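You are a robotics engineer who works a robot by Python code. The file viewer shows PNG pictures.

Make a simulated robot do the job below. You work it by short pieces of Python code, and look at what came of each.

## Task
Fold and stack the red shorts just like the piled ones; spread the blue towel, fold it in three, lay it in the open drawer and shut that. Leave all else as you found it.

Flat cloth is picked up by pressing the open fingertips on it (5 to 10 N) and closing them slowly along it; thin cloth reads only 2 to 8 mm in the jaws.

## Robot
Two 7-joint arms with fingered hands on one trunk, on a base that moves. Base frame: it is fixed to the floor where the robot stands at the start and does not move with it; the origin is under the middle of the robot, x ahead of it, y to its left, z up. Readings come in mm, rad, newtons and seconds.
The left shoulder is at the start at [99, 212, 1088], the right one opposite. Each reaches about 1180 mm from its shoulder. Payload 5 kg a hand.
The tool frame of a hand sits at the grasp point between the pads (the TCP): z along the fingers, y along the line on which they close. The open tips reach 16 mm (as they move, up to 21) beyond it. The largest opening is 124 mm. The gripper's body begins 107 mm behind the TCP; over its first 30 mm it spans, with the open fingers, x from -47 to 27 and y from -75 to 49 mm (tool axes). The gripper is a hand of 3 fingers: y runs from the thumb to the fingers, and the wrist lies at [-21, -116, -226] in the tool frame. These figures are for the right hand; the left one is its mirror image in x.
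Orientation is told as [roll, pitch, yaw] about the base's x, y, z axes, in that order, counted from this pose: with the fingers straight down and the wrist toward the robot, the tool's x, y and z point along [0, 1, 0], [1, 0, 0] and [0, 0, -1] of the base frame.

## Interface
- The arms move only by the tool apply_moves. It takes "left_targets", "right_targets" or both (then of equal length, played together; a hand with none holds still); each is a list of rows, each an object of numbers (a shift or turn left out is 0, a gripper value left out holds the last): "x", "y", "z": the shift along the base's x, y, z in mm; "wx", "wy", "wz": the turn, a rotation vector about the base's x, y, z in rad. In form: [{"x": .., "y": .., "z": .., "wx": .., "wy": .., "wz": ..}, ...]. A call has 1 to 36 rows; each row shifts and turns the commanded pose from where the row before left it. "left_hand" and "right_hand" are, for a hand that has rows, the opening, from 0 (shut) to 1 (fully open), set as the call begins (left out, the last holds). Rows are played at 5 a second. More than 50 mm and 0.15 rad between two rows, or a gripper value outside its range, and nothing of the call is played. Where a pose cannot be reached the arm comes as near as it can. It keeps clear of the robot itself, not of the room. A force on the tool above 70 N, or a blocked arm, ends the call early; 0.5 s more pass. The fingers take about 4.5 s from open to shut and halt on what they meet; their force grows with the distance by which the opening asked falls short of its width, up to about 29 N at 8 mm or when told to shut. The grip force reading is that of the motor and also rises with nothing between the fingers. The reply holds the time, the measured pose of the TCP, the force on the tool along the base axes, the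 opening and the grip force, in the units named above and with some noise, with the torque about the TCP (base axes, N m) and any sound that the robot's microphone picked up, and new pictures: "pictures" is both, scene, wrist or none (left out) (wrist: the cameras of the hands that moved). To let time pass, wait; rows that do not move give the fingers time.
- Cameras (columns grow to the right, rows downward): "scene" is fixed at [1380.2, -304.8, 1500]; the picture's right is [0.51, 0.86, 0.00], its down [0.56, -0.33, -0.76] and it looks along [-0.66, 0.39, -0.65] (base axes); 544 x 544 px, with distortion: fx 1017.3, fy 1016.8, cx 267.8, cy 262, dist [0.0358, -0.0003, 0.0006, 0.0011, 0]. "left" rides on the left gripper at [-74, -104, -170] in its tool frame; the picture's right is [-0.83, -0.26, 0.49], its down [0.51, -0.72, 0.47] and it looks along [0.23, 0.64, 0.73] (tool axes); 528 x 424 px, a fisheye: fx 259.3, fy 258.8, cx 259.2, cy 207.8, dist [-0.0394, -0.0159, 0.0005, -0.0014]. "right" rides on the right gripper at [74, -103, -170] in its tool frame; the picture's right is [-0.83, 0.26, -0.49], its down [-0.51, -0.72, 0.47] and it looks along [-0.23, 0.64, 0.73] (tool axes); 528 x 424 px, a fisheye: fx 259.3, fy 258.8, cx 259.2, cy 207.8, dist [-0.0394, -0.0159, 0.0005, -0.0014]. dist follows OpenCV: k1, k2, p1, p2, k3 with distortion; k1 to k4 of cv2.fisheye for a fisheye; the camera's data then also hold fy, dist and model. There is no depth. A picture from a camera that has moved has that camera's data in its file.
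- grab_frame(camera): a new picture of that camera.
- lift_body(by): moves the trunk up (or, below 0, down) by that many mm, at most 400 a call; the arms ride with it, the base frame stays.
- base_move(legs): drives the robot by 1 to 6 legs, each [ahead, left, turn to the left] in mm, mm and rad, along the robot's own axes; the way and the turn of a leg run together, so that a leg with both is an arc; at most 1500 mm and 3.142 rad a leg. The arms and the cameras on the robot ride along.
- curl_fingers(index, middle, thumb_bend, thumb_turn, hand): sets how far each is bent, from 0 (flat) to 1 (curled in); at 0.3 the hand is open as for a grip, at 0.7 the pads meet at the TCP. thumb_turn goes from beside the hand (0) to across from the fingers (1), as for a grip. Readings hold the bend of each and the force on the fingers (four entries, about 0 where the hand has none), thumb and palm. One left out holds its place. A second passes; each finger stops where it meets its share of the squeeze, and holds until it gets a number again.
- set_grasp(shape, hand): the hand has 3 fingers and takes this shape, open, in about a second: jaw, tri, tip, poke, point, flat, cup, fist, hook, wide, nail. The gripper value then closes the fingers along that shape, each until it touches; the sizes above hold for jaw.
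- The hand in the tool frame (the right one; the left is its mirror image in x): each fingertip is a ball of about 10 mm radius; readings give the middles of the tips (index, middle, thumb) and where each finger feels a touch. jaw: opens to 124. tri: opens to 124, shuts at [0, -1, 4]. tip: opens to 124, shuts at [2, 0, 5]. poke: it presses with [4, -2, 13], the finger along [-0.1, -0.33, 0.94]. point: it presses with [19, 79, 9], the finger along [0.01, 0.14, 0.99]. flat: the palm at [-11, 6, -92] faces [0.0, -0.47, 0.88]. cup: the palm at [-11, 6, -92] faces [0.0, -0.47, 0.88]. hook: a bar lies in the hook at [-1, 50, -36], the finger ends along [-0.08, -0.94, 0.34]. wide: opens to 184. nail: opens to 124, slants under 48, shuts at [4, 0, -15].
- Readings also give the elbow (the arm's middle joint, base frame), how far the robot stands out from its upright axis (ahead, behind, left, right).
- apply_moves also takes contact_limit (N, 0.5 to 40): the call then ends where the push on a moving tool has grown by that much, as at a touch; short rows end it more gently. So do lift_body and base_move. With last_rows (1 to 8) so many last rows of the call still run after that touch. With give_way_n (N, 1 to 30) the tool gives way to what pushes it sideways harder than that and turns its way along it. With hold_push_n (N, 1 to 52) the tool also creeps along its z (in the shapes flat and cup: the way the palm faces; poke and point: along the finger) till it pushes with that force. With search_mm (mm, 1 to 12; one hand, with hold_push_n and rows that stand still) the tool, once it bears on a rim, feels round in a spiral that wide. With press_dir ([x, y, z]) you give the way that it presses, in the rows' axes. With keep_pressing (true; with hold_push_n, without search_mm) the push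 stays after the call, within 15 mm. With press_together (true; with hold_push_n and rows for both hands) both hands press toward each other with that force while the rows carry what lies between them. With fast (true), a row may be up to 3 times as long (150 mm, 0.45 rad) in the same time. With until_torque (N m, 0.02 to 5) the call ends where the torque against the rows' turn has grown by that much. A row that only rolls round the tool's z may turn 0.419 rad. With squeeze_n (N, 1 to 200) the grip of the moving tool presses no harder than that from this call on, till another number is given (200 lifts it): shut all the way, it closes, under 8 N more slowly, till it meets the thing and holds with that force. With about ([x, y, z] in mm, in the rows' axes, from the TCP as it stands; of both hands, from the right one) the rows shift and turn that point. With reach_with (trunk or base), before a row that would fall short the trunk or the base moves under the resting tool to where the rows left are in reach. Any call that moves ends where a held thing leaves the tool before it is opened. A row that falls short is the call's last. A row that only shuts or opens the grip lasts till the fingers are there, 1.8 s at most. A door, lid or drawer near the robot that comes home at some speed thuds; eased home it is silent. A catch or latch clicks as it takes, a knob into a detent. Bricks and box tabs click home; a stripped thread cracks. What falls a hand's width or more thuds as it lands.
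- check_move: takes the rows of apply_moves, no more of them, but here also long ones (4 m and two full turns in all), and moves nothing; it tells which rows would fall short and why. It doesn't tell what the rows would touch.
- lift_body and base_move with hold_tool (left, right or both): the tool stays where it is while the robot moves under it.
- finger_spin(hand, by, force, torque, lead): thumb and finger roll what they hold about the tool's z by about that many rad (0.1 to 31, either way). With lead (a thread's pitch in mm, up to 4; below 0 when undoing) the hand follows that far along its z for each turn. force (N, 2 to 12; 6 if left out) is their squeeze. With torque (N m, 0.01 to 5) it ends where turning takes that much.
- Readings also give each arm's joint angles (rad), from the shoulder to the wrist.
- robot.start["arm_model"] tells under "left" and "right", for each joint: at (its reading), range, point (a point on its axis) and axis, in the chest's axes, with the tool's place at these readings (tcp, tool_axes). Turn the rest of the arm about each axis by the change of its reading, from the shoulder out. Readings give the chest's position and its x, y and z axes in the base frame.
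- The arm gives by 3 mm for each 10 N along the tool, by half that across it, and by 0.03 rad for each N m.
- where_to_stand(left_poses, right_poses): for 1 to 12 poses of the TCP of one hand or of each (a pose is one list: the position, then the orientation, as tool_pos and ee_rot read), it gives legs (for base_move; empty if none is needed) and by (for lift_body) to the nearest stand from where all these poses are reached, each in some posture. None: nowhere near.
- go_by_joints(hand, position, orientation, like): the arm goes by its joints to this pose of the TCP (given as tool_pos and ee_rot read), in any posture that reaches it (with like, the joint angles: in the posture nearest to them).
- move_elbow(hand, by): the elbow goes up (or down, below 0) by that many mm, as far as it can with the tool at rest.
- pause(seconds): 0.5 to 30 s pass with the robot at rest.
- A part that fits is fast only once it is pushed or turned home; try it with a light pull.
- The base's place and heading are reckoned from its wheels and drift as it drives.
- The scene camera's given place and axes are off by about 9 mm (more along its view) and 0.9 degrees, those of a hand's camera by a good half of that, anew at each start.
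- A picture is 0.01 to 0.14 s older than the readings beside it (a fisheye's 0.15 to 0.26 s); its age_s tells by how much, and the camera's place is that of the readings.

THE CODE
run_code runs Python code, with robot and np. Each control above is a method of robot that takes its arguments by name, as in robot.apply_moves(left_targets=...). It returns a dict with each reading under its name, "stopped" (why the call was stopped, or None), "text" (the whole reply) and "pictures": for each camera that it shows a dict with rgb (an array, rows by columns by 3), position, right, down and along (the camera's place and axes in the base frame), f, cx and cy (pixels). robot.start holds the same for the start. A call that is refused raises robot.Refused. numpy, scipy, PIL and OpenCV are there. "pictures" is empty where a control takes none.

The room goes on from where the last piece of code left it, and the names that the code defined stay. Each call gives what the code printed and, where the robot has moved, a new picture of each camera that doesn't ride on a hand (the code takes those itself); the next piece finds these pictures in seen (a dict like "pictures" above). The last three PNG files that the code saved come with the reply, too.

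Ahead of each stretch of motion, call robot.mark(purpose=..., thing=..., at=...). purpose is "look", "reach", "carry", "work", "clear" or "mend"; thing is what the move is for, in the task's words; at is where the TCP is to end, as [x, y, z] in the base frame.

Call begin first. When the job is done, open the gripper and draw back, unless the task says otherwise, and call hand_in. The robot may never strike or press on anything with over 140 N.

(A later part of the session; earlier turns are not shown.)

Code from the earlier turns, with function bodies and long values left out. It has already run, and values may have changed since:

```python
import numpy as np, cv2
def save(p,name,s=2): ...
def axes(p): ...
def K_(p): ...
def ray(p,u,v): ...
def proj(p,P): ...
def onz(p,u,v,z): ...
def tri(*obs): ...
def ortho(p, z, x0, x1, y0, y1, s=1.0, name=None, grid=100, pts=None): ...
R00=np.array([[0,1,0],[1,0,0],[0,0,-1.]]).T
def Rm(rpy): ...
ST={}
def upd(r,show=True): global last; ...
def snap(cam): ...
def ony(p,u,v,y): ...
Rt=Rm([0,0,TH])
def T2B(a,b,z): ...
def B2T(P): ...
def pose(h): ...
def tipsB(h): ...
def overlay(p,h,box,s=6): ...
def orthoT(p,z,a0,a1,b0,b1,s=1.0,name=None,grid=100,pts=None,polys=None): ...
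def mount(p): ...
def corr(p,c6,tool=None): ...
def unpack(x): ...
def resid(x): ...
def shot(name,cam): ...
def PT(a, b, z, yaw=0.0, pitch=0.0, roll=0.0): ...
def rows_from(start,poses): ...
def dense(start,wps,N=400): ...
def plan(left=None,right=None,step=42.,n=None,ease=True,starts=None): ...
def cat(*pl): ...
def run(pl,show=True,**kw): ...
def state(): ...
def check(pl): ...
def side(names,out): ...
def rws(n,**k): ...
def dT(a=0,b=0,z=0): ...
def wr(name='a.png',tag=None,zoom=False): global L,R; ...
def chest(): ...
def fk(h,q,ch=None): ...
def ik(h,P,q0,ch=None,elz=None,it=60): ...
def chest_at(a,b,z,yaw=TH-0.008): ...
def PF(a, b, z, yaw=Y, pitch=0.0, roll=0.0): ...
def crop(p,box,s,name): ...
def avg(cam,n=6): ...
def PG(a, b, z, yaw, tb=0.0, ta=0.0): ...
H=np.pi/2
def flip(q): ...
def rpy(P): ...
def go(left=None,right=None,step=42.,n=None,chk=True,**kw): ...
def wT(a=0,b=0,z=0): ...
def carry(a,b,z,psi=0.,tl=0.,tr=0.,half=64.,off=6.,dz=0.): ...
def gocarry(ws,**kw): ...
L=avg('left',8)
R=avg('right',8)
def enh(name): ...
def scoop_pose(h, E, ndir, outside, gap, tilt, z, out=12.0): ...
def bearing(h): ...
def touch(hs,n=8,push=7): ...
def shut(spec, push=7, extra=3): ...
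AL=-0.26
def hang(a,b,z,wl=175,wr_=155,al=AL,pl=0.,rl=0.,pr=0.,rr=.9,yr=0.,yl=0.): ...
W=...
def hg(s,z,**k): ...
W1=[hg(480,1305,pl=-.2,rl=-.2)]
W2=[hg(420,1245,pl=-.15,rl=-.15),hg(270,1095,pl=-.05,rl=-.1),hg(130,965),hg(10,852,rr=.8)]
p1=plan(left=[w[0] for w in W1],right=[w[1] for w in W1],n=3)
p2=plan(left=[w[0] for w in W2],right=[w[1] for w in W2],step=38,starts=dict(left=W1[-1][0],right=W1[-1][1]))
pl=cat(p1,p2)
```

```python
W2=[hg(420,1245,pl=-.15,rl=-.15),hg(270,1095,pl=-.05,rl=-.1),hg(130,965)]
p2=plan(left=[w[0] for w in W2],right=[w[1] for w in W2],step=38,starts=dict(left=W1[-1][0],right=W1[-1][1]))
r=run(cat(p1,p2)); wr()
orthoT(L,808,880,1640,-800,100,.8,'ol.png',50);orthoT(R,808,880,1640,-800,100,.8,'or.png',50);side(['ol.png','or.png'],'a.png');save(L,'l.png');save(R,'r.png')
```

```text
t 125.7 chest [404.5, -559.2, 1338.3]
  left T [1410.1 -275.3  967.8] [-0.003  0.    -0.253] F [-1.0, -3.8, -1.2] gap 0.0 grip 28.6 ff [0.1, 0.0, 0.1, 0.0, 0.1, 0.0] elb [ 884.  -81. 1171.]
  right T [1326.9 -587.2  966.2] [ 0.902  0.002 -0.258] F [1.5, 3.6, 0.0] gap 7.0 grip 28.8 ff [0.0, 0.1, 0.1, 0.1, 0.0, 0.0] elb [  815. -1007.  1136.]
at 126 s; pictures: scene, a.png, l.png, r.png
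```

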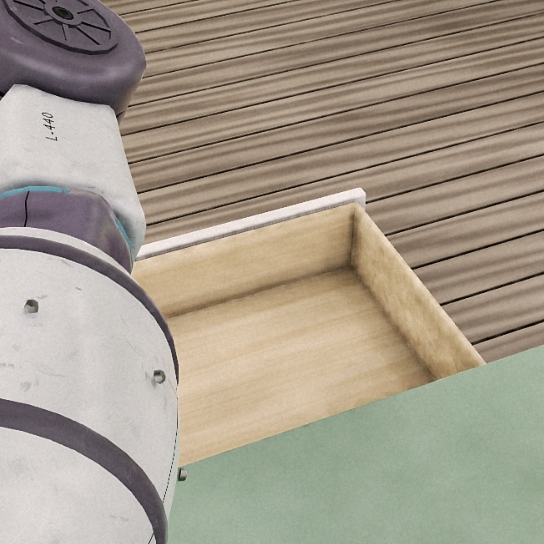

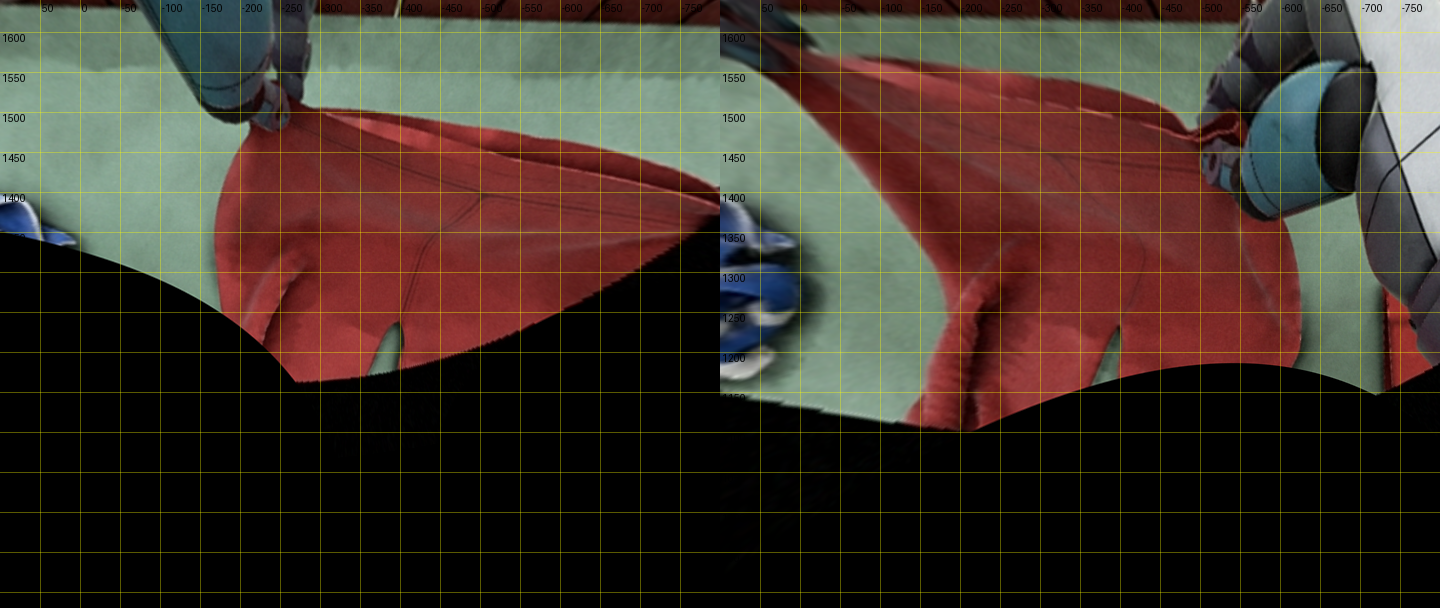

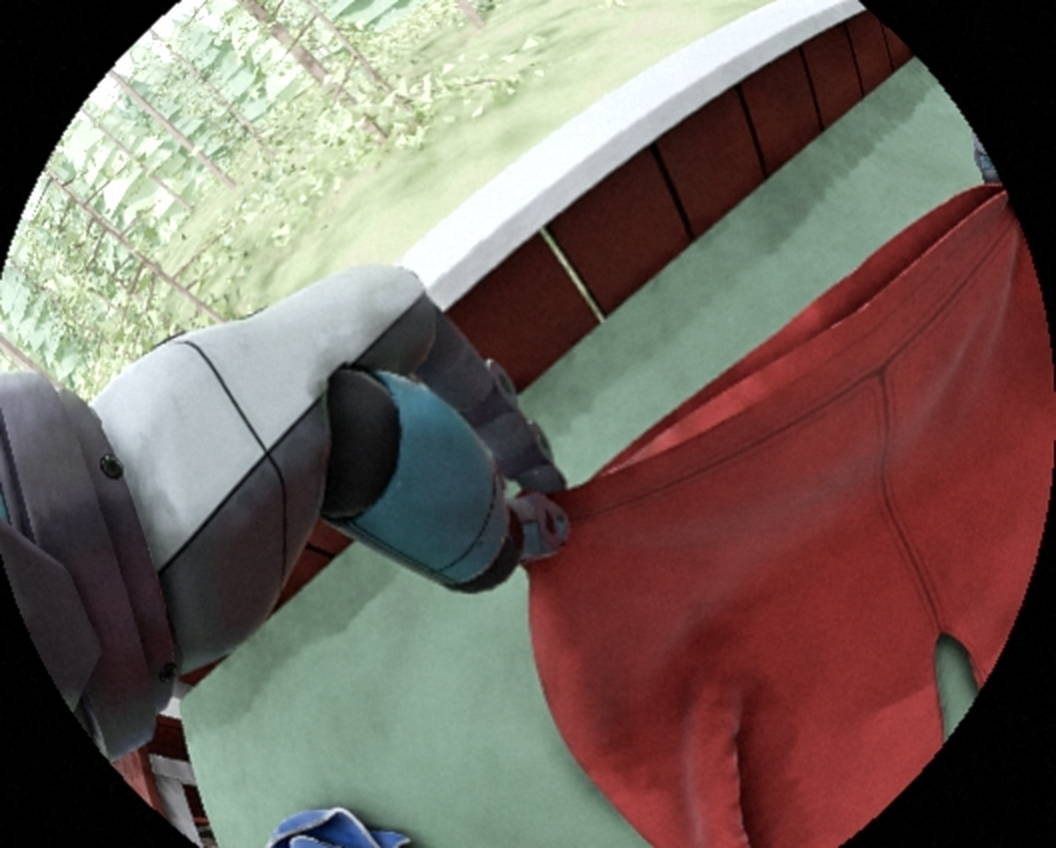

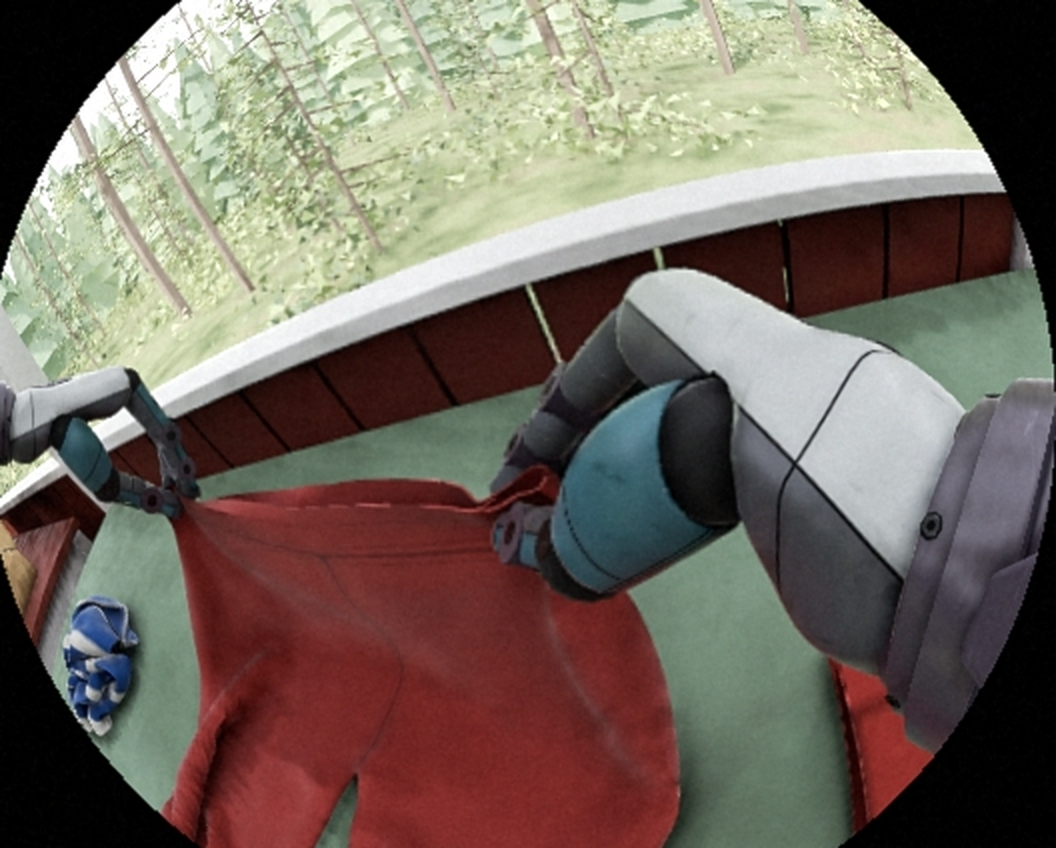

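```python
W2=[hg(55,900),hg(-3,850,rr=.8)]
r=go(left=[w[0] for w in W2],right=[w[1] for w in W2],step=30,chk=False,reach_with='trunk'); wr()
```

```text
t 131.2 chest [441.4, -563.3, 1231.2]
  left T [1536.8 -309.1  848.6] [-0.002  0.    -0.265] F [-1.5, -4.2, -0.2] gap 0.0 grip 29.4 ff [0.0, 0.0, 0.1, 0.0, 0.0, 0.0] elb [ 991. -249. 1125.]
  right T [1453.1 -620.   850.8] [ 0.803 -0.002 -0.258] F [1.3, 4.3, 0.2] gap 7.0 grip 28.8 ff [0.0, 0.0, 0.0, 0.0, 0.0, 0.1] elb [ 904. -957. 1057.]
at 131 s; pictures: scene, l.png, r.png
```

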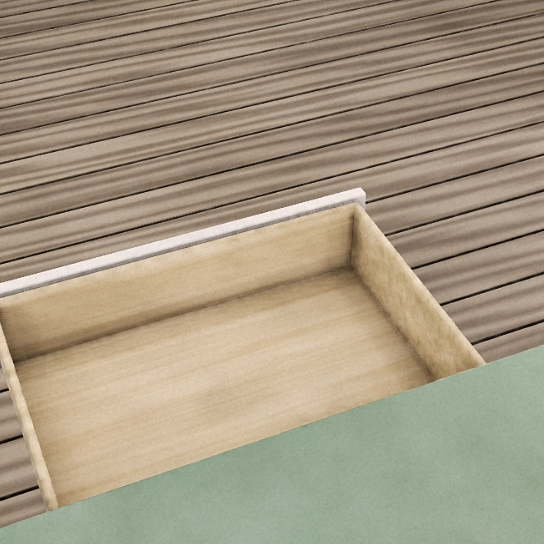

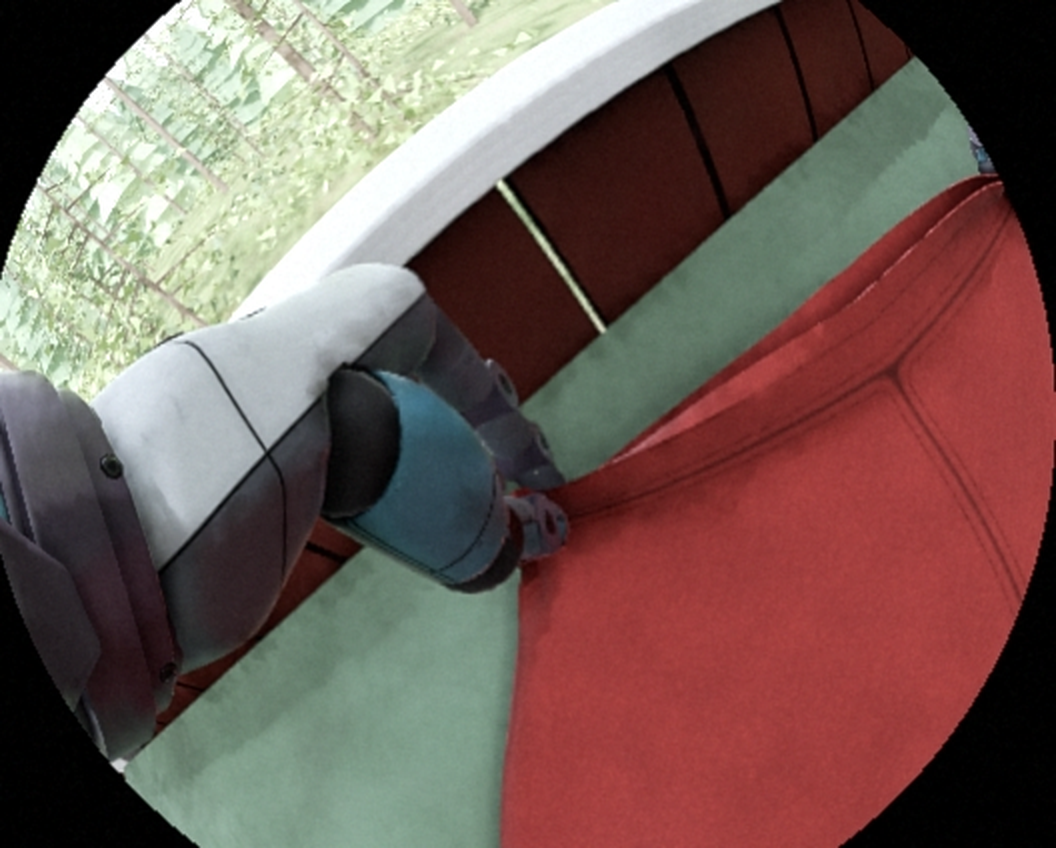

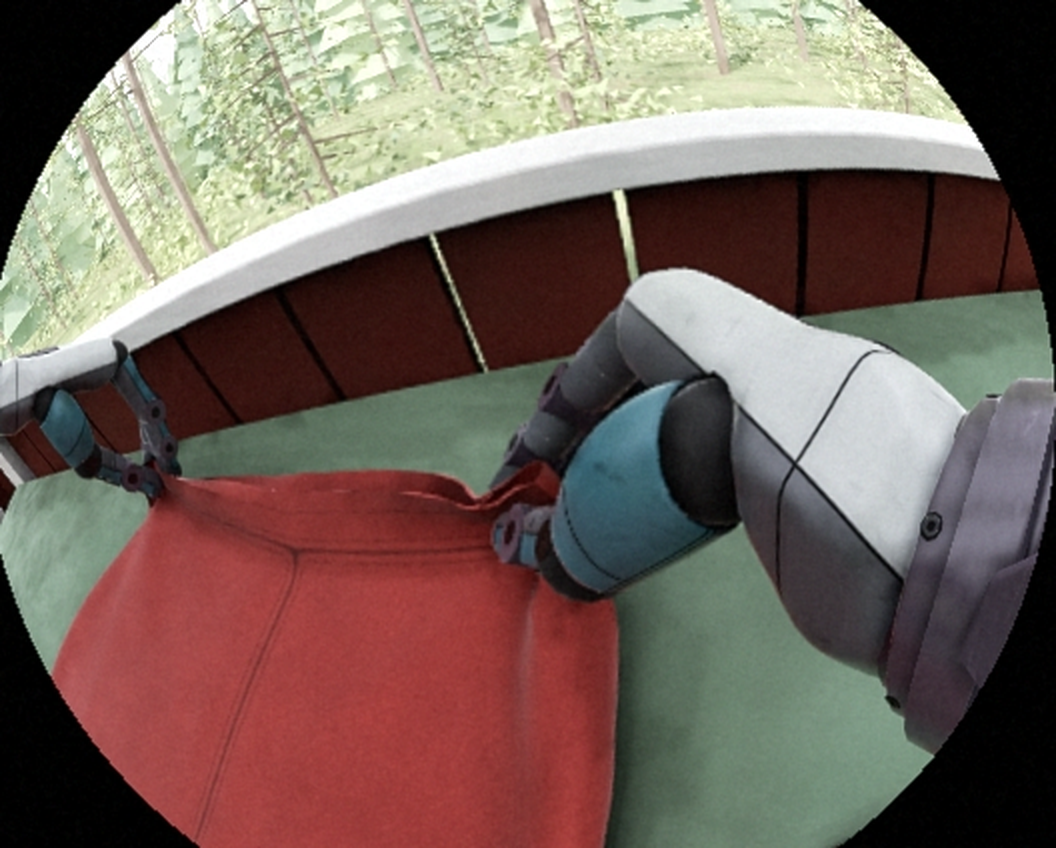

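```python
robot.mark(purpose='clear',thing='red shorts',at=list(T2B(1030,-540,1060).round()))
r=run(dict(left_targets=rws(6,z=0),right_targets=rws(6,z=0)),left_hand=.44,right_hand=.44,show=False)
r=go(left=[PT(1525,-306,900,-.26),PT(1300,-230,960,-.2,.05)],right=[PG(1450,-628,900,-.26,0,.6),PT(1250,-590,960,0,.05)],show=False)
r=upd(robot.lift_body(by=105),False)
r=go(left=[PT(1090,-120,1060,-.2,.1)],right=[PT(1040,-560,1060,0,.1)])
wr(tag='9')
orthoT(L,808,880,1640,-800,100,.8,'ol.png',50);orthoT(R,808,880,1640,-800,100,.8,'or.png',50);side(['ol.png','or.png'],'a.png');save(L,'l.png');save(R,'r.png')
```

```text
t 141.8 chest [402.3, -559.0, 1343.0]
  left T [1088.1 -120.5 1060.5] [-0.003  0.101 -0.197] F [0.4, 0.1, 0.0] gap 55.2 grip 0.1 ff [0.1, 0.0, 0.0, 0.0, 0.1, 0.1] elb [ 633.  127. 1165.]
  right T [1038.2 -560.4 1060.2] [0.005 0.094 0.   ] F [0.3, 0.1, 0.5] gap 55.8 grip 0.1 ff [0.0, 0.1, 0.0, 0.1, 0.0, 0.0] elb [ 828. -974. 1123.]
at 142 s; pictures: scene, a.png, l.png, r.png
```

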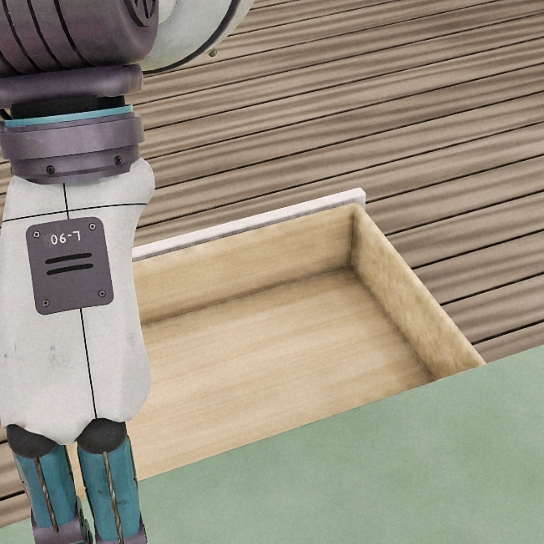

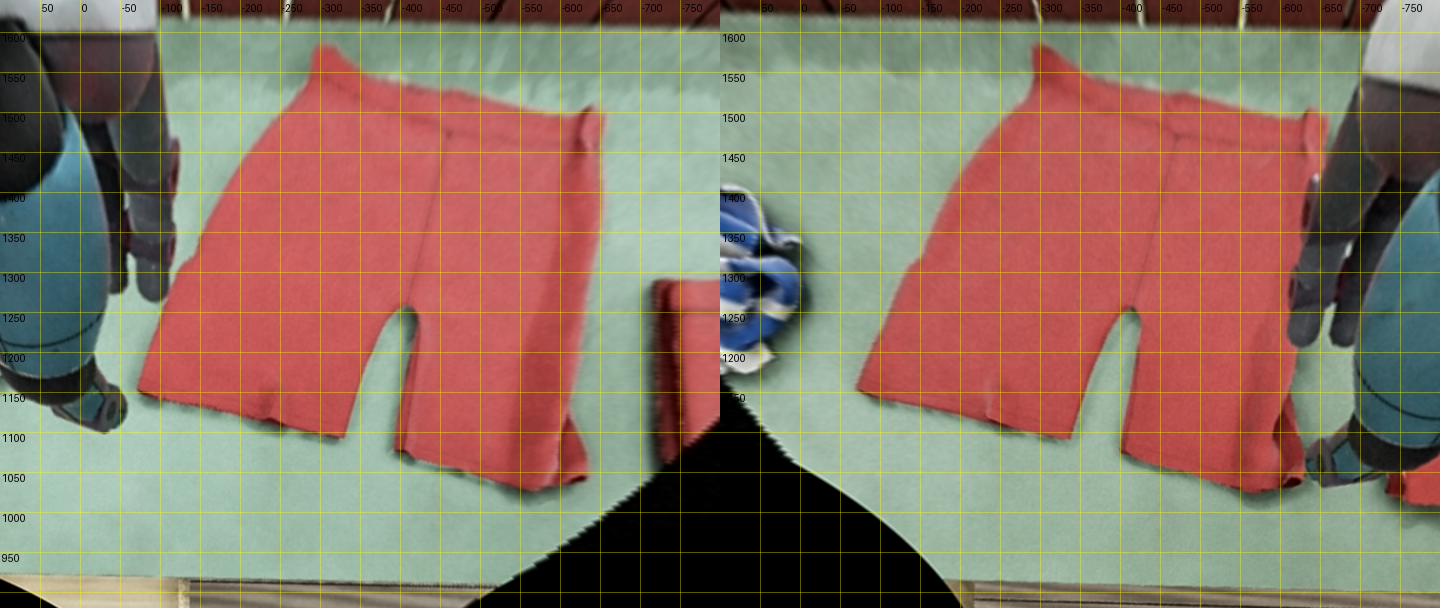

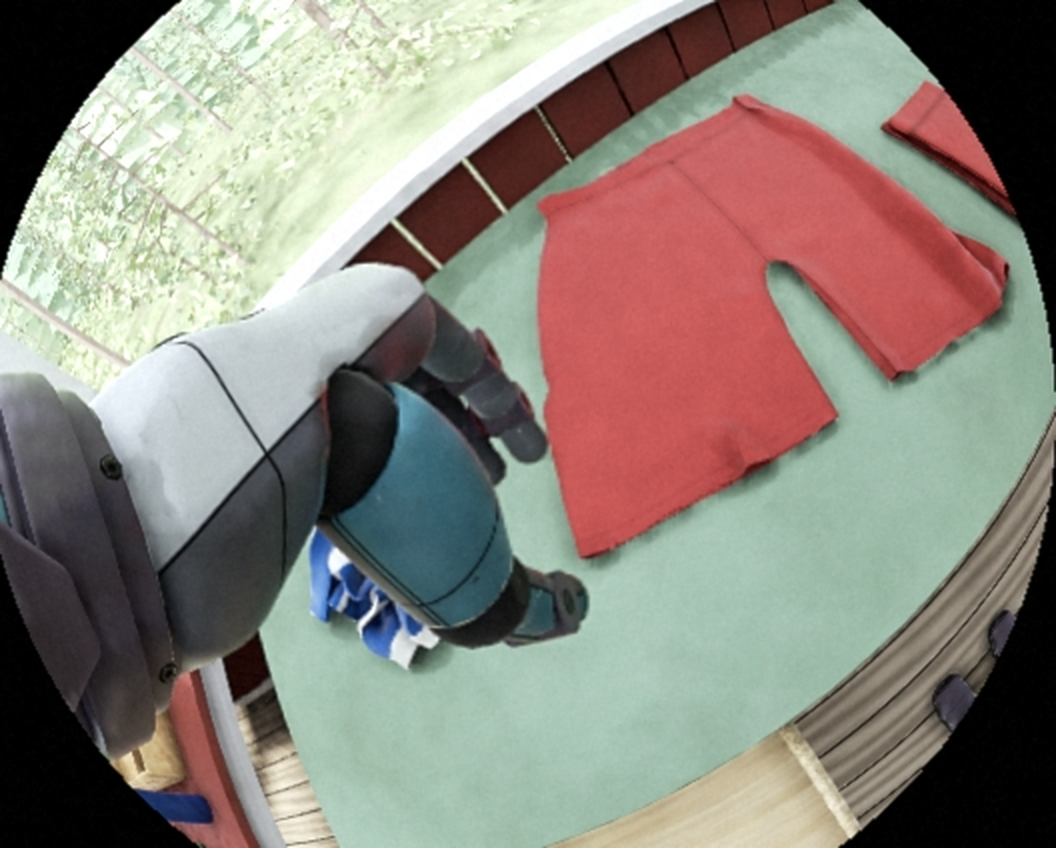

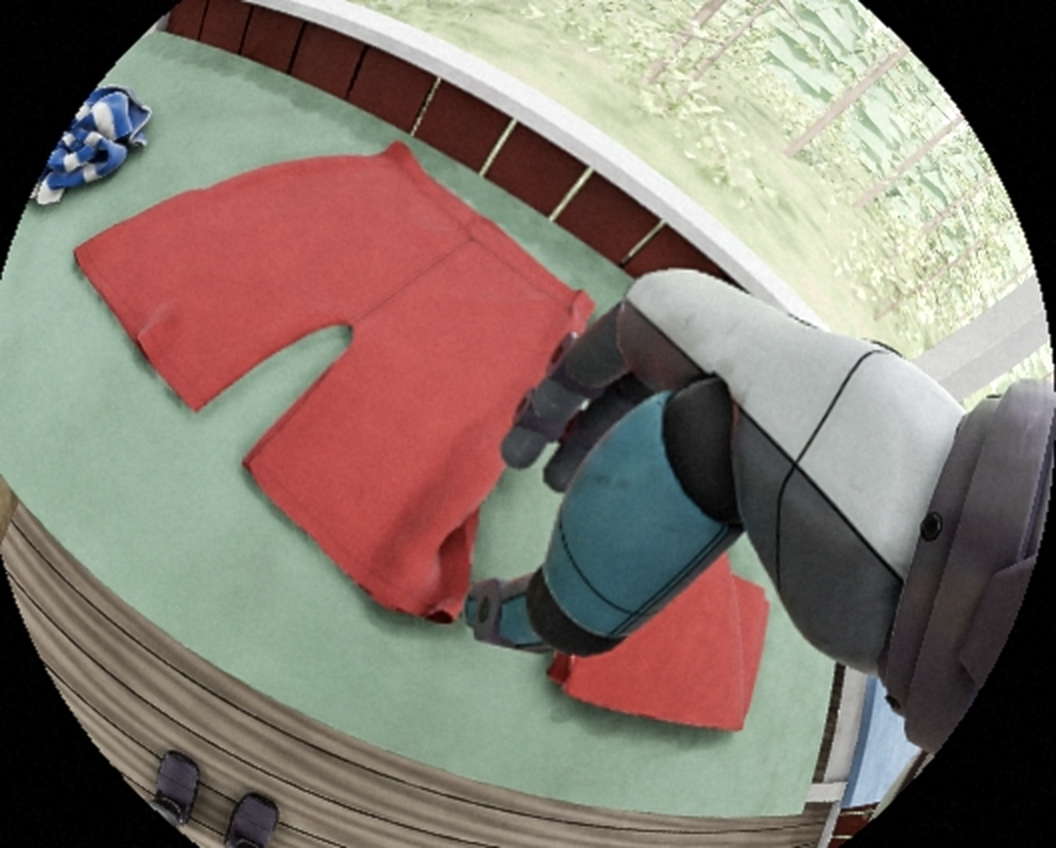

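```python
L=avg('left',8);R=avg('right',8)
crop(R,(110,180,270,325),7,'r.png');enh('r.png');crop(L,(350,35,520,200),6,'l.png');enh('l.png')
crop(R,(180,230,260,325),10,'a.png')
```

```text
at 142 s; pictures: r.png, l.png, a.png
```

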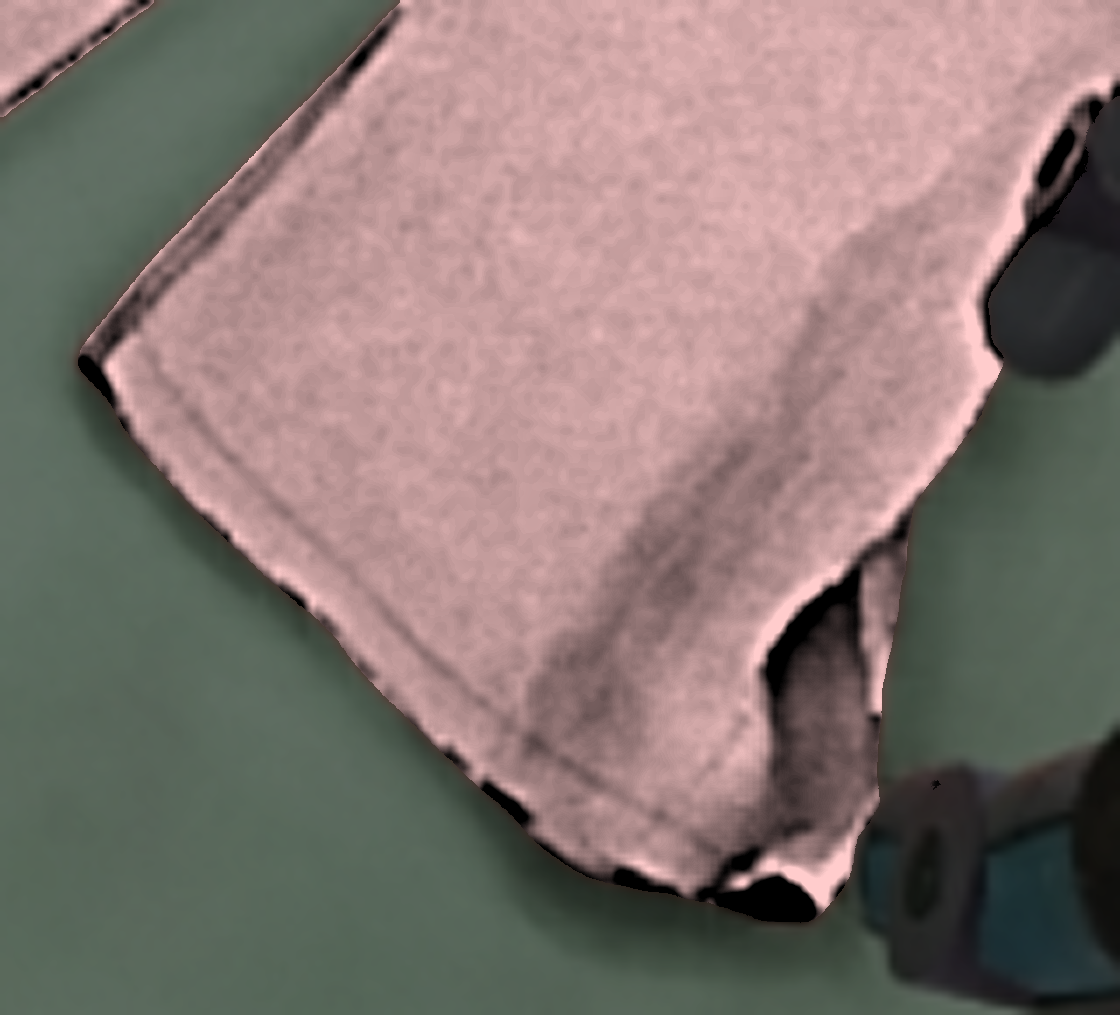

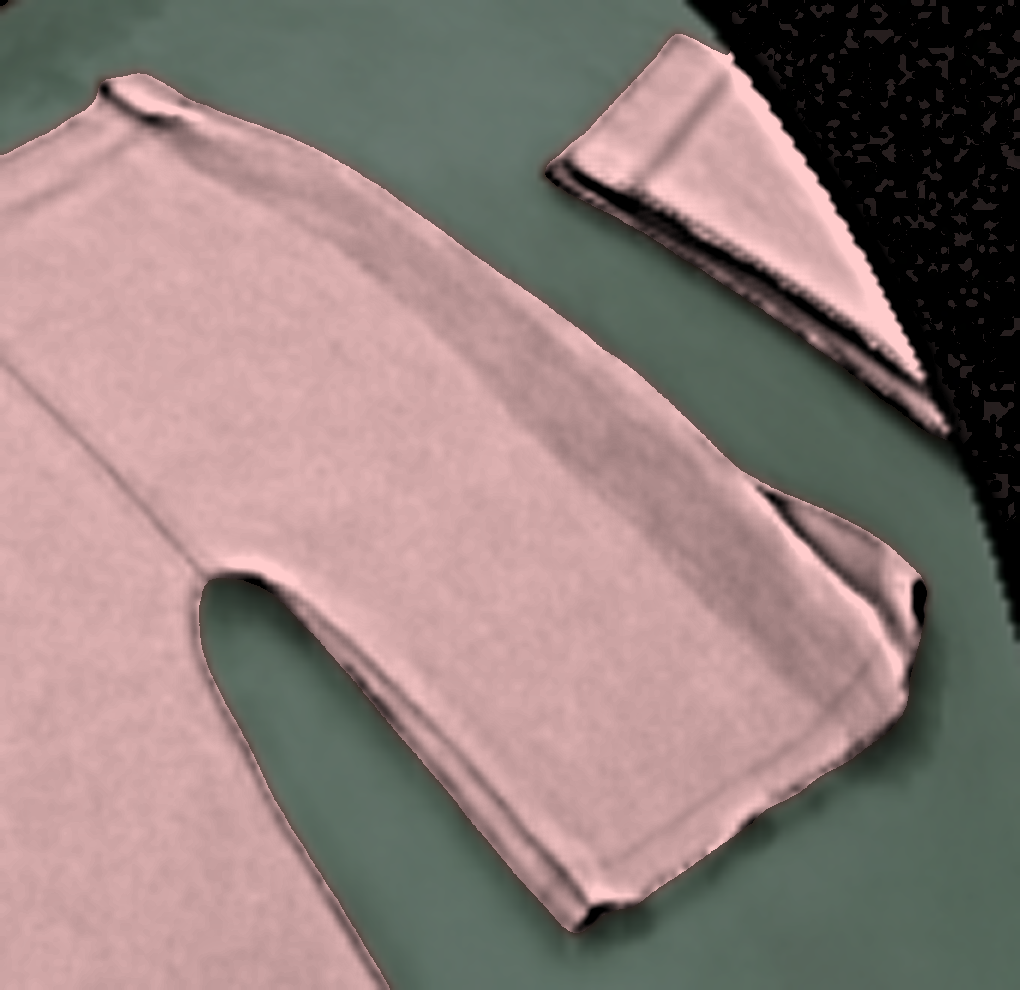

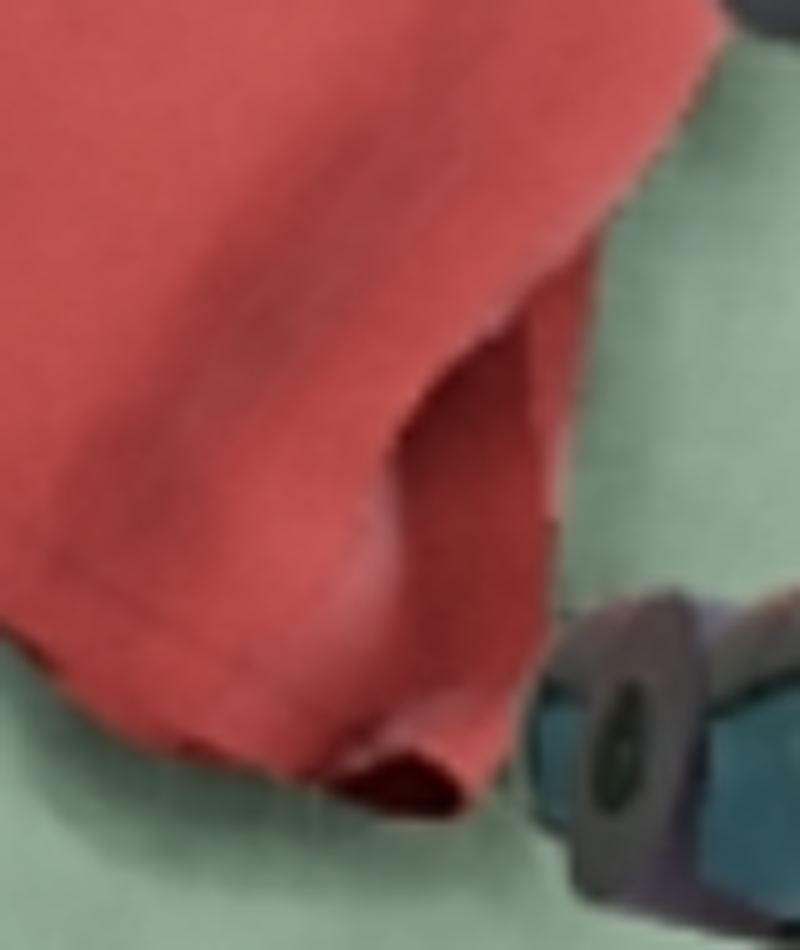

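```python
for a,b in (((820,912),(925,600)),((775,875),(918,578))):
    X,e=tri((R,a[0]/7+110-.43,a[1]/7+180-.43),(L,b[0]/6+350-.42,b[1]/6+35-.42)); print(B2T(X).round(),e)
robot.mark(purpose='mend',thing='red shorts',at=list(T2B(1058,-622,880).round()))
r=go(right=[PT(1050,-600,960,-.9,0),PT(1060,-622,880,-1.5,0)],right_hand=.27)
if r:
    print(ST['right_joint angles']); wr(tag='10'); orthoT(R,812,980,1200,-720,-500,4,'or.png',20,pts=[B2T(t) for t in tipsB('right')])
```

```text
[1039. -629.  804.] [0.6 0.6]
[1040. -607.  831.] [1.9 1.9]
t 145.6 chest [401.7, -558.9, 1343.3]
  left T [1087.7 -120.4 1060.9] [-0.003  0.101 -0.197] F [0.7, 0.0, -0.1] gap 55.2 grip 0.0 ff [0.0, 0.0, 0.0, 0.0, 0.1, 0.0] elb [ 632.  126. 1165.]
  right T [1060.8 -622.   880.1] [ 0.     0.004 -1.498] F [0.2, -0.1, 0.4] gap 33.8 grip 0.0 ff [0.0, 0.0, 0.1, 0.0, 0.0, 0.0] elb [ 903. -917. 1220.]
[1.588, 0.49, -1.749, 1.789, 1.086, -1.95, 2.831]
at 146 s; pictures: scene, l.png, r.png, or.png
```

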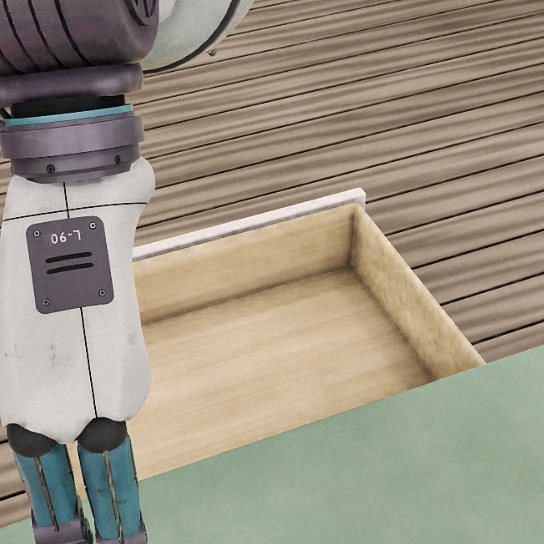

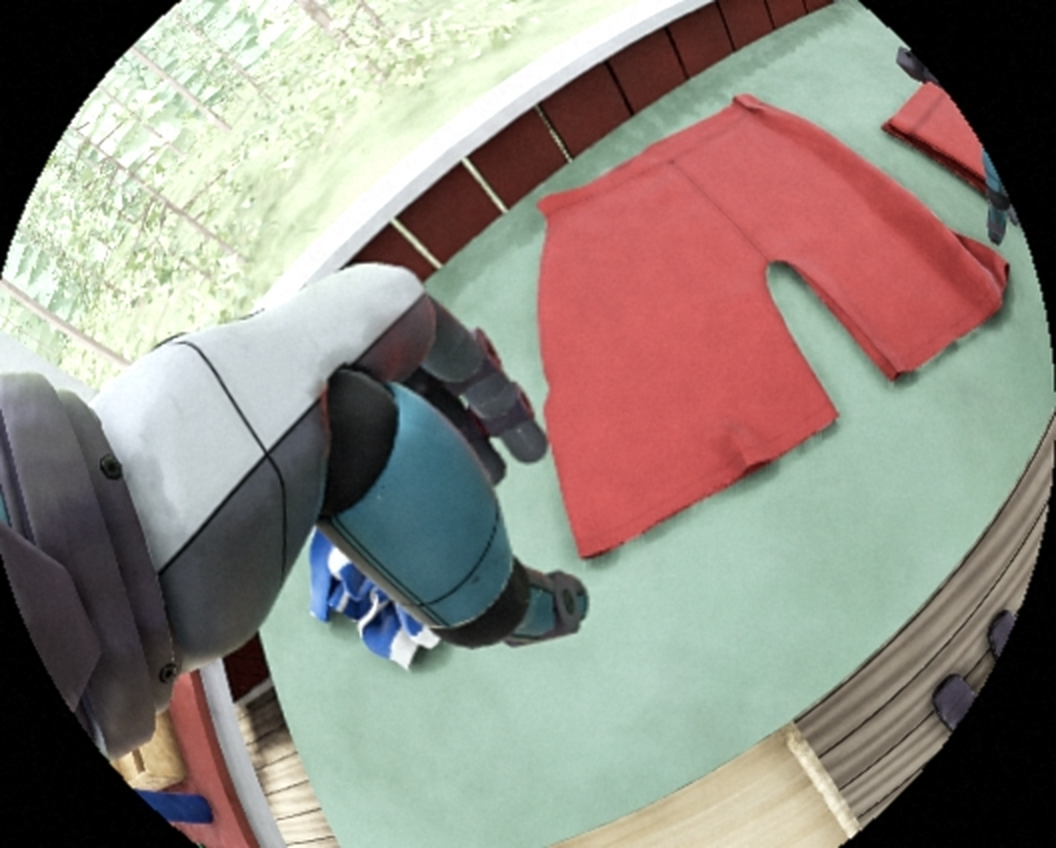

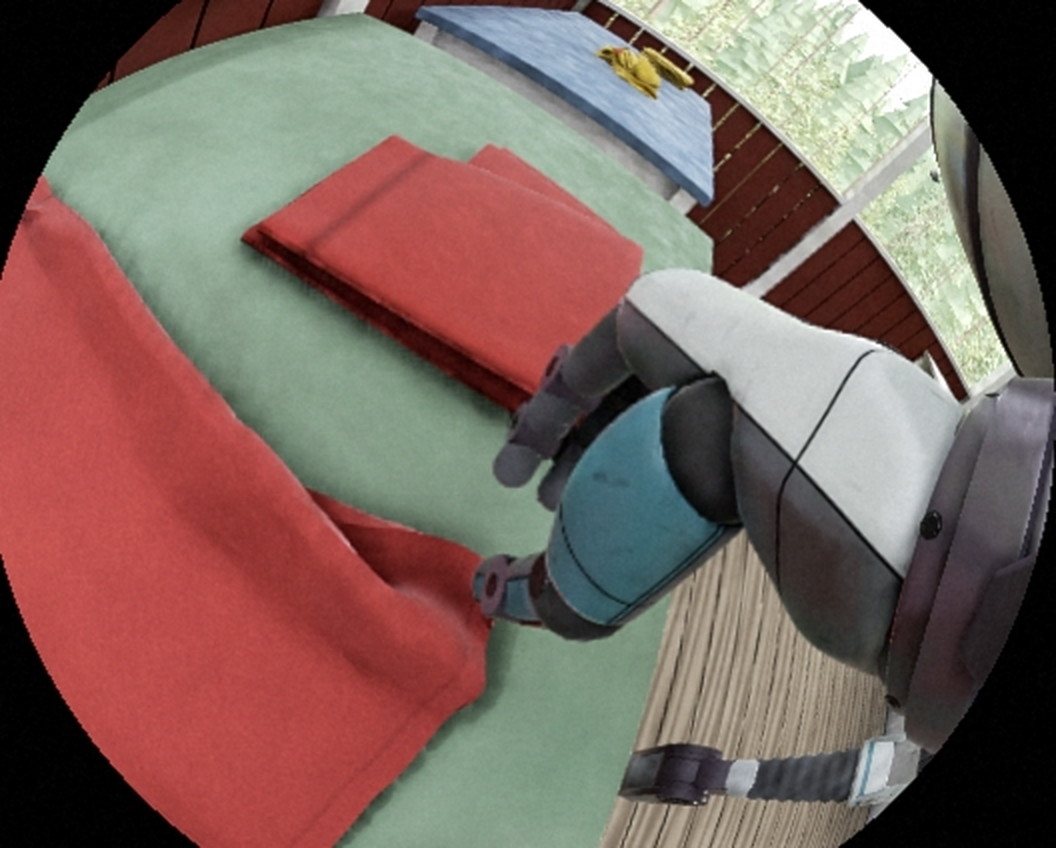

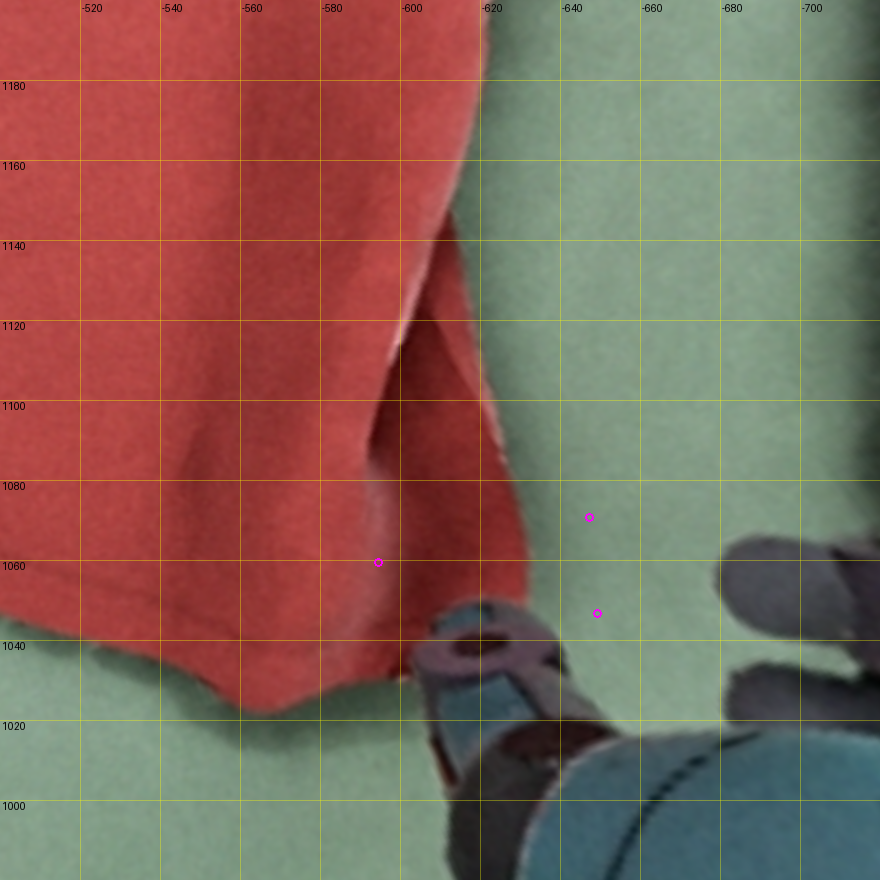

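```python
r=go(right=[PT(1060,-627,860,-1.5,0.02),PT(1060,-625,838,-1.5,0.05)],n=4,show=False)
touch(['right'])
r=shut({'right':(H,8)})
r=go(right=[PT(1055,-620,860,-1.45,0),PT(1040,-630,925,-1.4,-.15)],n=6)
wr()
```

```text
STOPPED stopped in row 8 (right hand): the force on the tool changed by as much as was asked; the commanded pose now lies on the row's line, as far along as the tool got
t 150.3 chest [401.2, -558.7, 1343.1]
  left T [1087.3 -120.1 1060.7] [-0.003  0.101 -0.197] F [0.2, -0.1, -0.3] gap 55.2 grip 0.0 ff [0.0, 0.1, 0.0, 0.1, 0.1, 0.0] elb [ 633.  126. 1165.]
  right T [1060.4 -625.2  818.1] [ 0.002  0.044 -1.498] F [-0.3, -0.3, 7.2] gap 33.9 grip 0.0 ff [6.6, 0.0, 0.0, 0.1, 0.0, 0.0] elb [ 892. -918. 1188.]
bearing y {'right': 12}
t 154.5 chest [401.3, -558.9, 1343.2]
  left T [1087.5 -120.3 1061.2] [-0.003  0.099 -0.197] F [0.4, -0.2, -0.3] gap 55.2 grip 0.1 ff [0.0, 0.0, 0.0, 0.0, 0.0, 0.0] elb [ 633.  126. 1165.]
  right T [1060.1 -617.7  817.8] [ 0.     0.051 -1.499] F [0.3, -1.8, 6.4] gap 0.0 grip 28.7 ff [0.1, 0.0, 0.0, 0.1, 0.1, 0.0] elb [ 894. -914. 1186.]
{'right': [[8.3, 4.7, 4.9], [-13.8, 2.8, 4.8], [0.3, -11.5, 4.0]]}
t 156.4 chest [401.7, -559.0, 1343.5]
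  left T [1087.9 -120.3 1060.8] [-0.003  0.101 -0.197] F [0.3, -0.1, -0.2] gap 55.2 grip 0.0 ff [0.1, 0.1, 0.1, 0.1, 0.1, 0.1] elb [ 632.  126. 1165.]
  right T [1039.5 -629.4  921.2] [-0.005 -0.15  -1.403] F [0.8, 0.2, -0.1] gap 0.0 grip 28.4 ff [0.0, 0.0, 0.0, 0.0, 0.1, 0.1] elb [ 928. -891. 1297.]
at 156 s; pictures: scene, l.png, r.png
```

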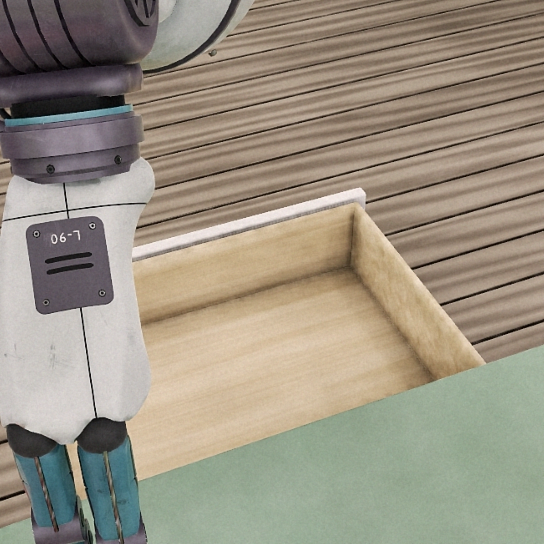

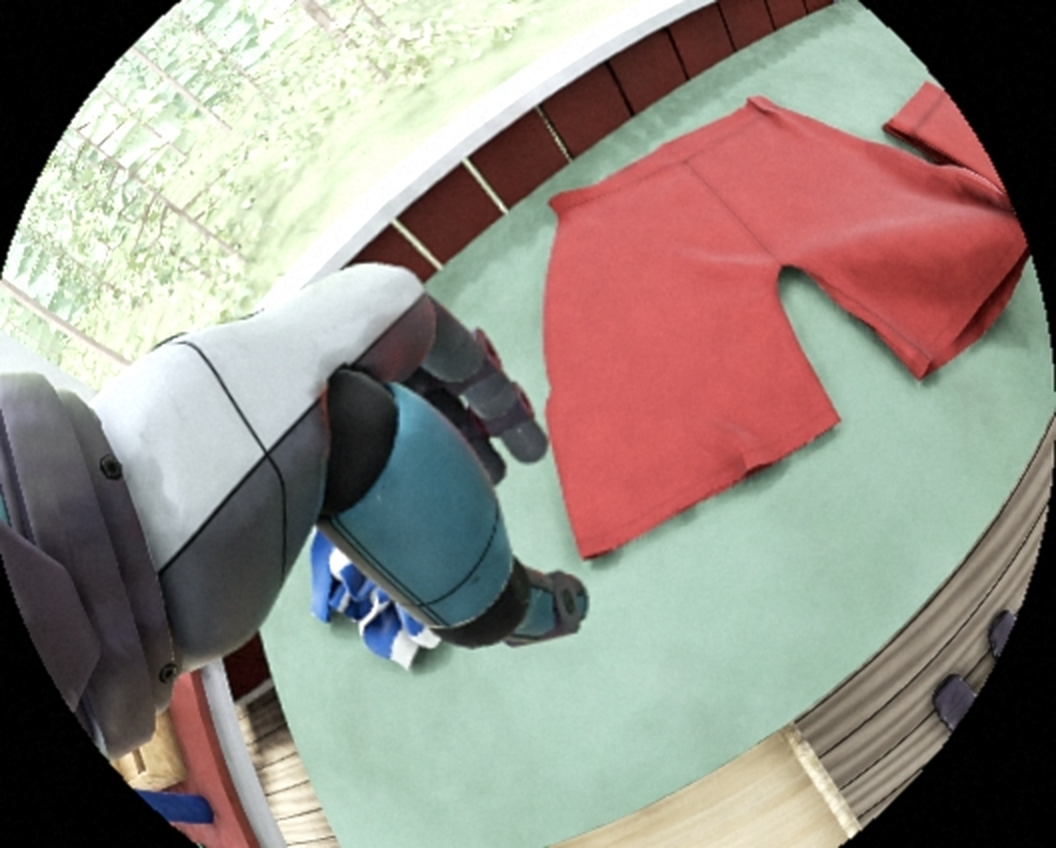

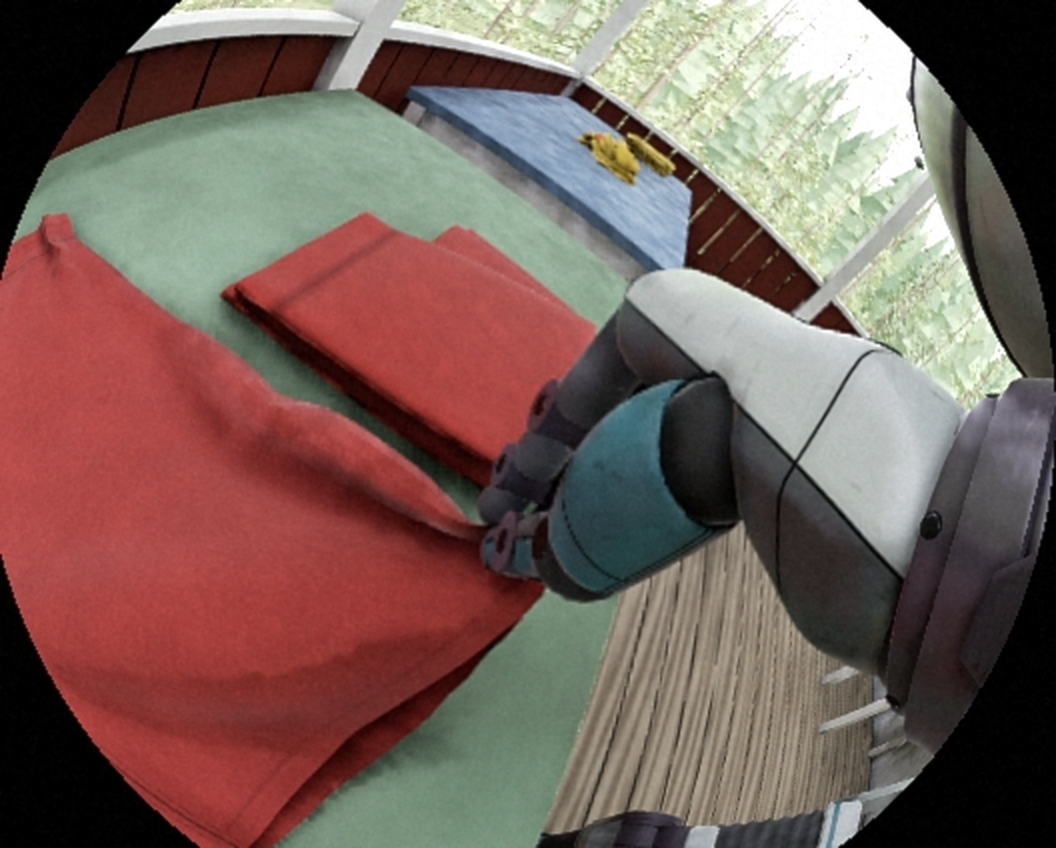

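```python
for n,u,v in (('inner corner',921,379),('crotch',785,266),('seam',688,162),('L inner',840,422),('L outer',583,557)):
    print(n,B2T(onz(L,u/2,v/2,806)).round())
r=go(right=[PT(1028,-652,880,-1.4,-.1),PT(1022,-668,836,-1.4,-.1)],n=6)
wr()
```

```text
inner corner [1054. -419.  806.]
crotch [1242. -418.  806.]
seam [1453. -475.  806.]
L inner [1087. -327.  806.]
L outer [1152.  -73.  806.]
t 158.3 chest [401.8, -558.8, 1343.3]
  left T [1087.9 -120.2 1061.1] [-0.003  0.099 -0.197] F [0.5, 0.1, 0.1] gap 55.2 grip 0.0 ff [0.1, 0.0, 0.0, 0.0, 0.1, 0.0] elb [ 633.  126. 1165.]
  right T [1022.6 -668.1  836.4] [ 0.003 -0.101 -1.396] F [0.9, 0.4, 0.3] gap 0.0 grip 28.6 ff [0.0, 0.1, 0.1, 0.0, 0.1, 0.0] elb [ 916. -913. 1274.]
at 158 s; pictures: scene, l.png, r.png
```

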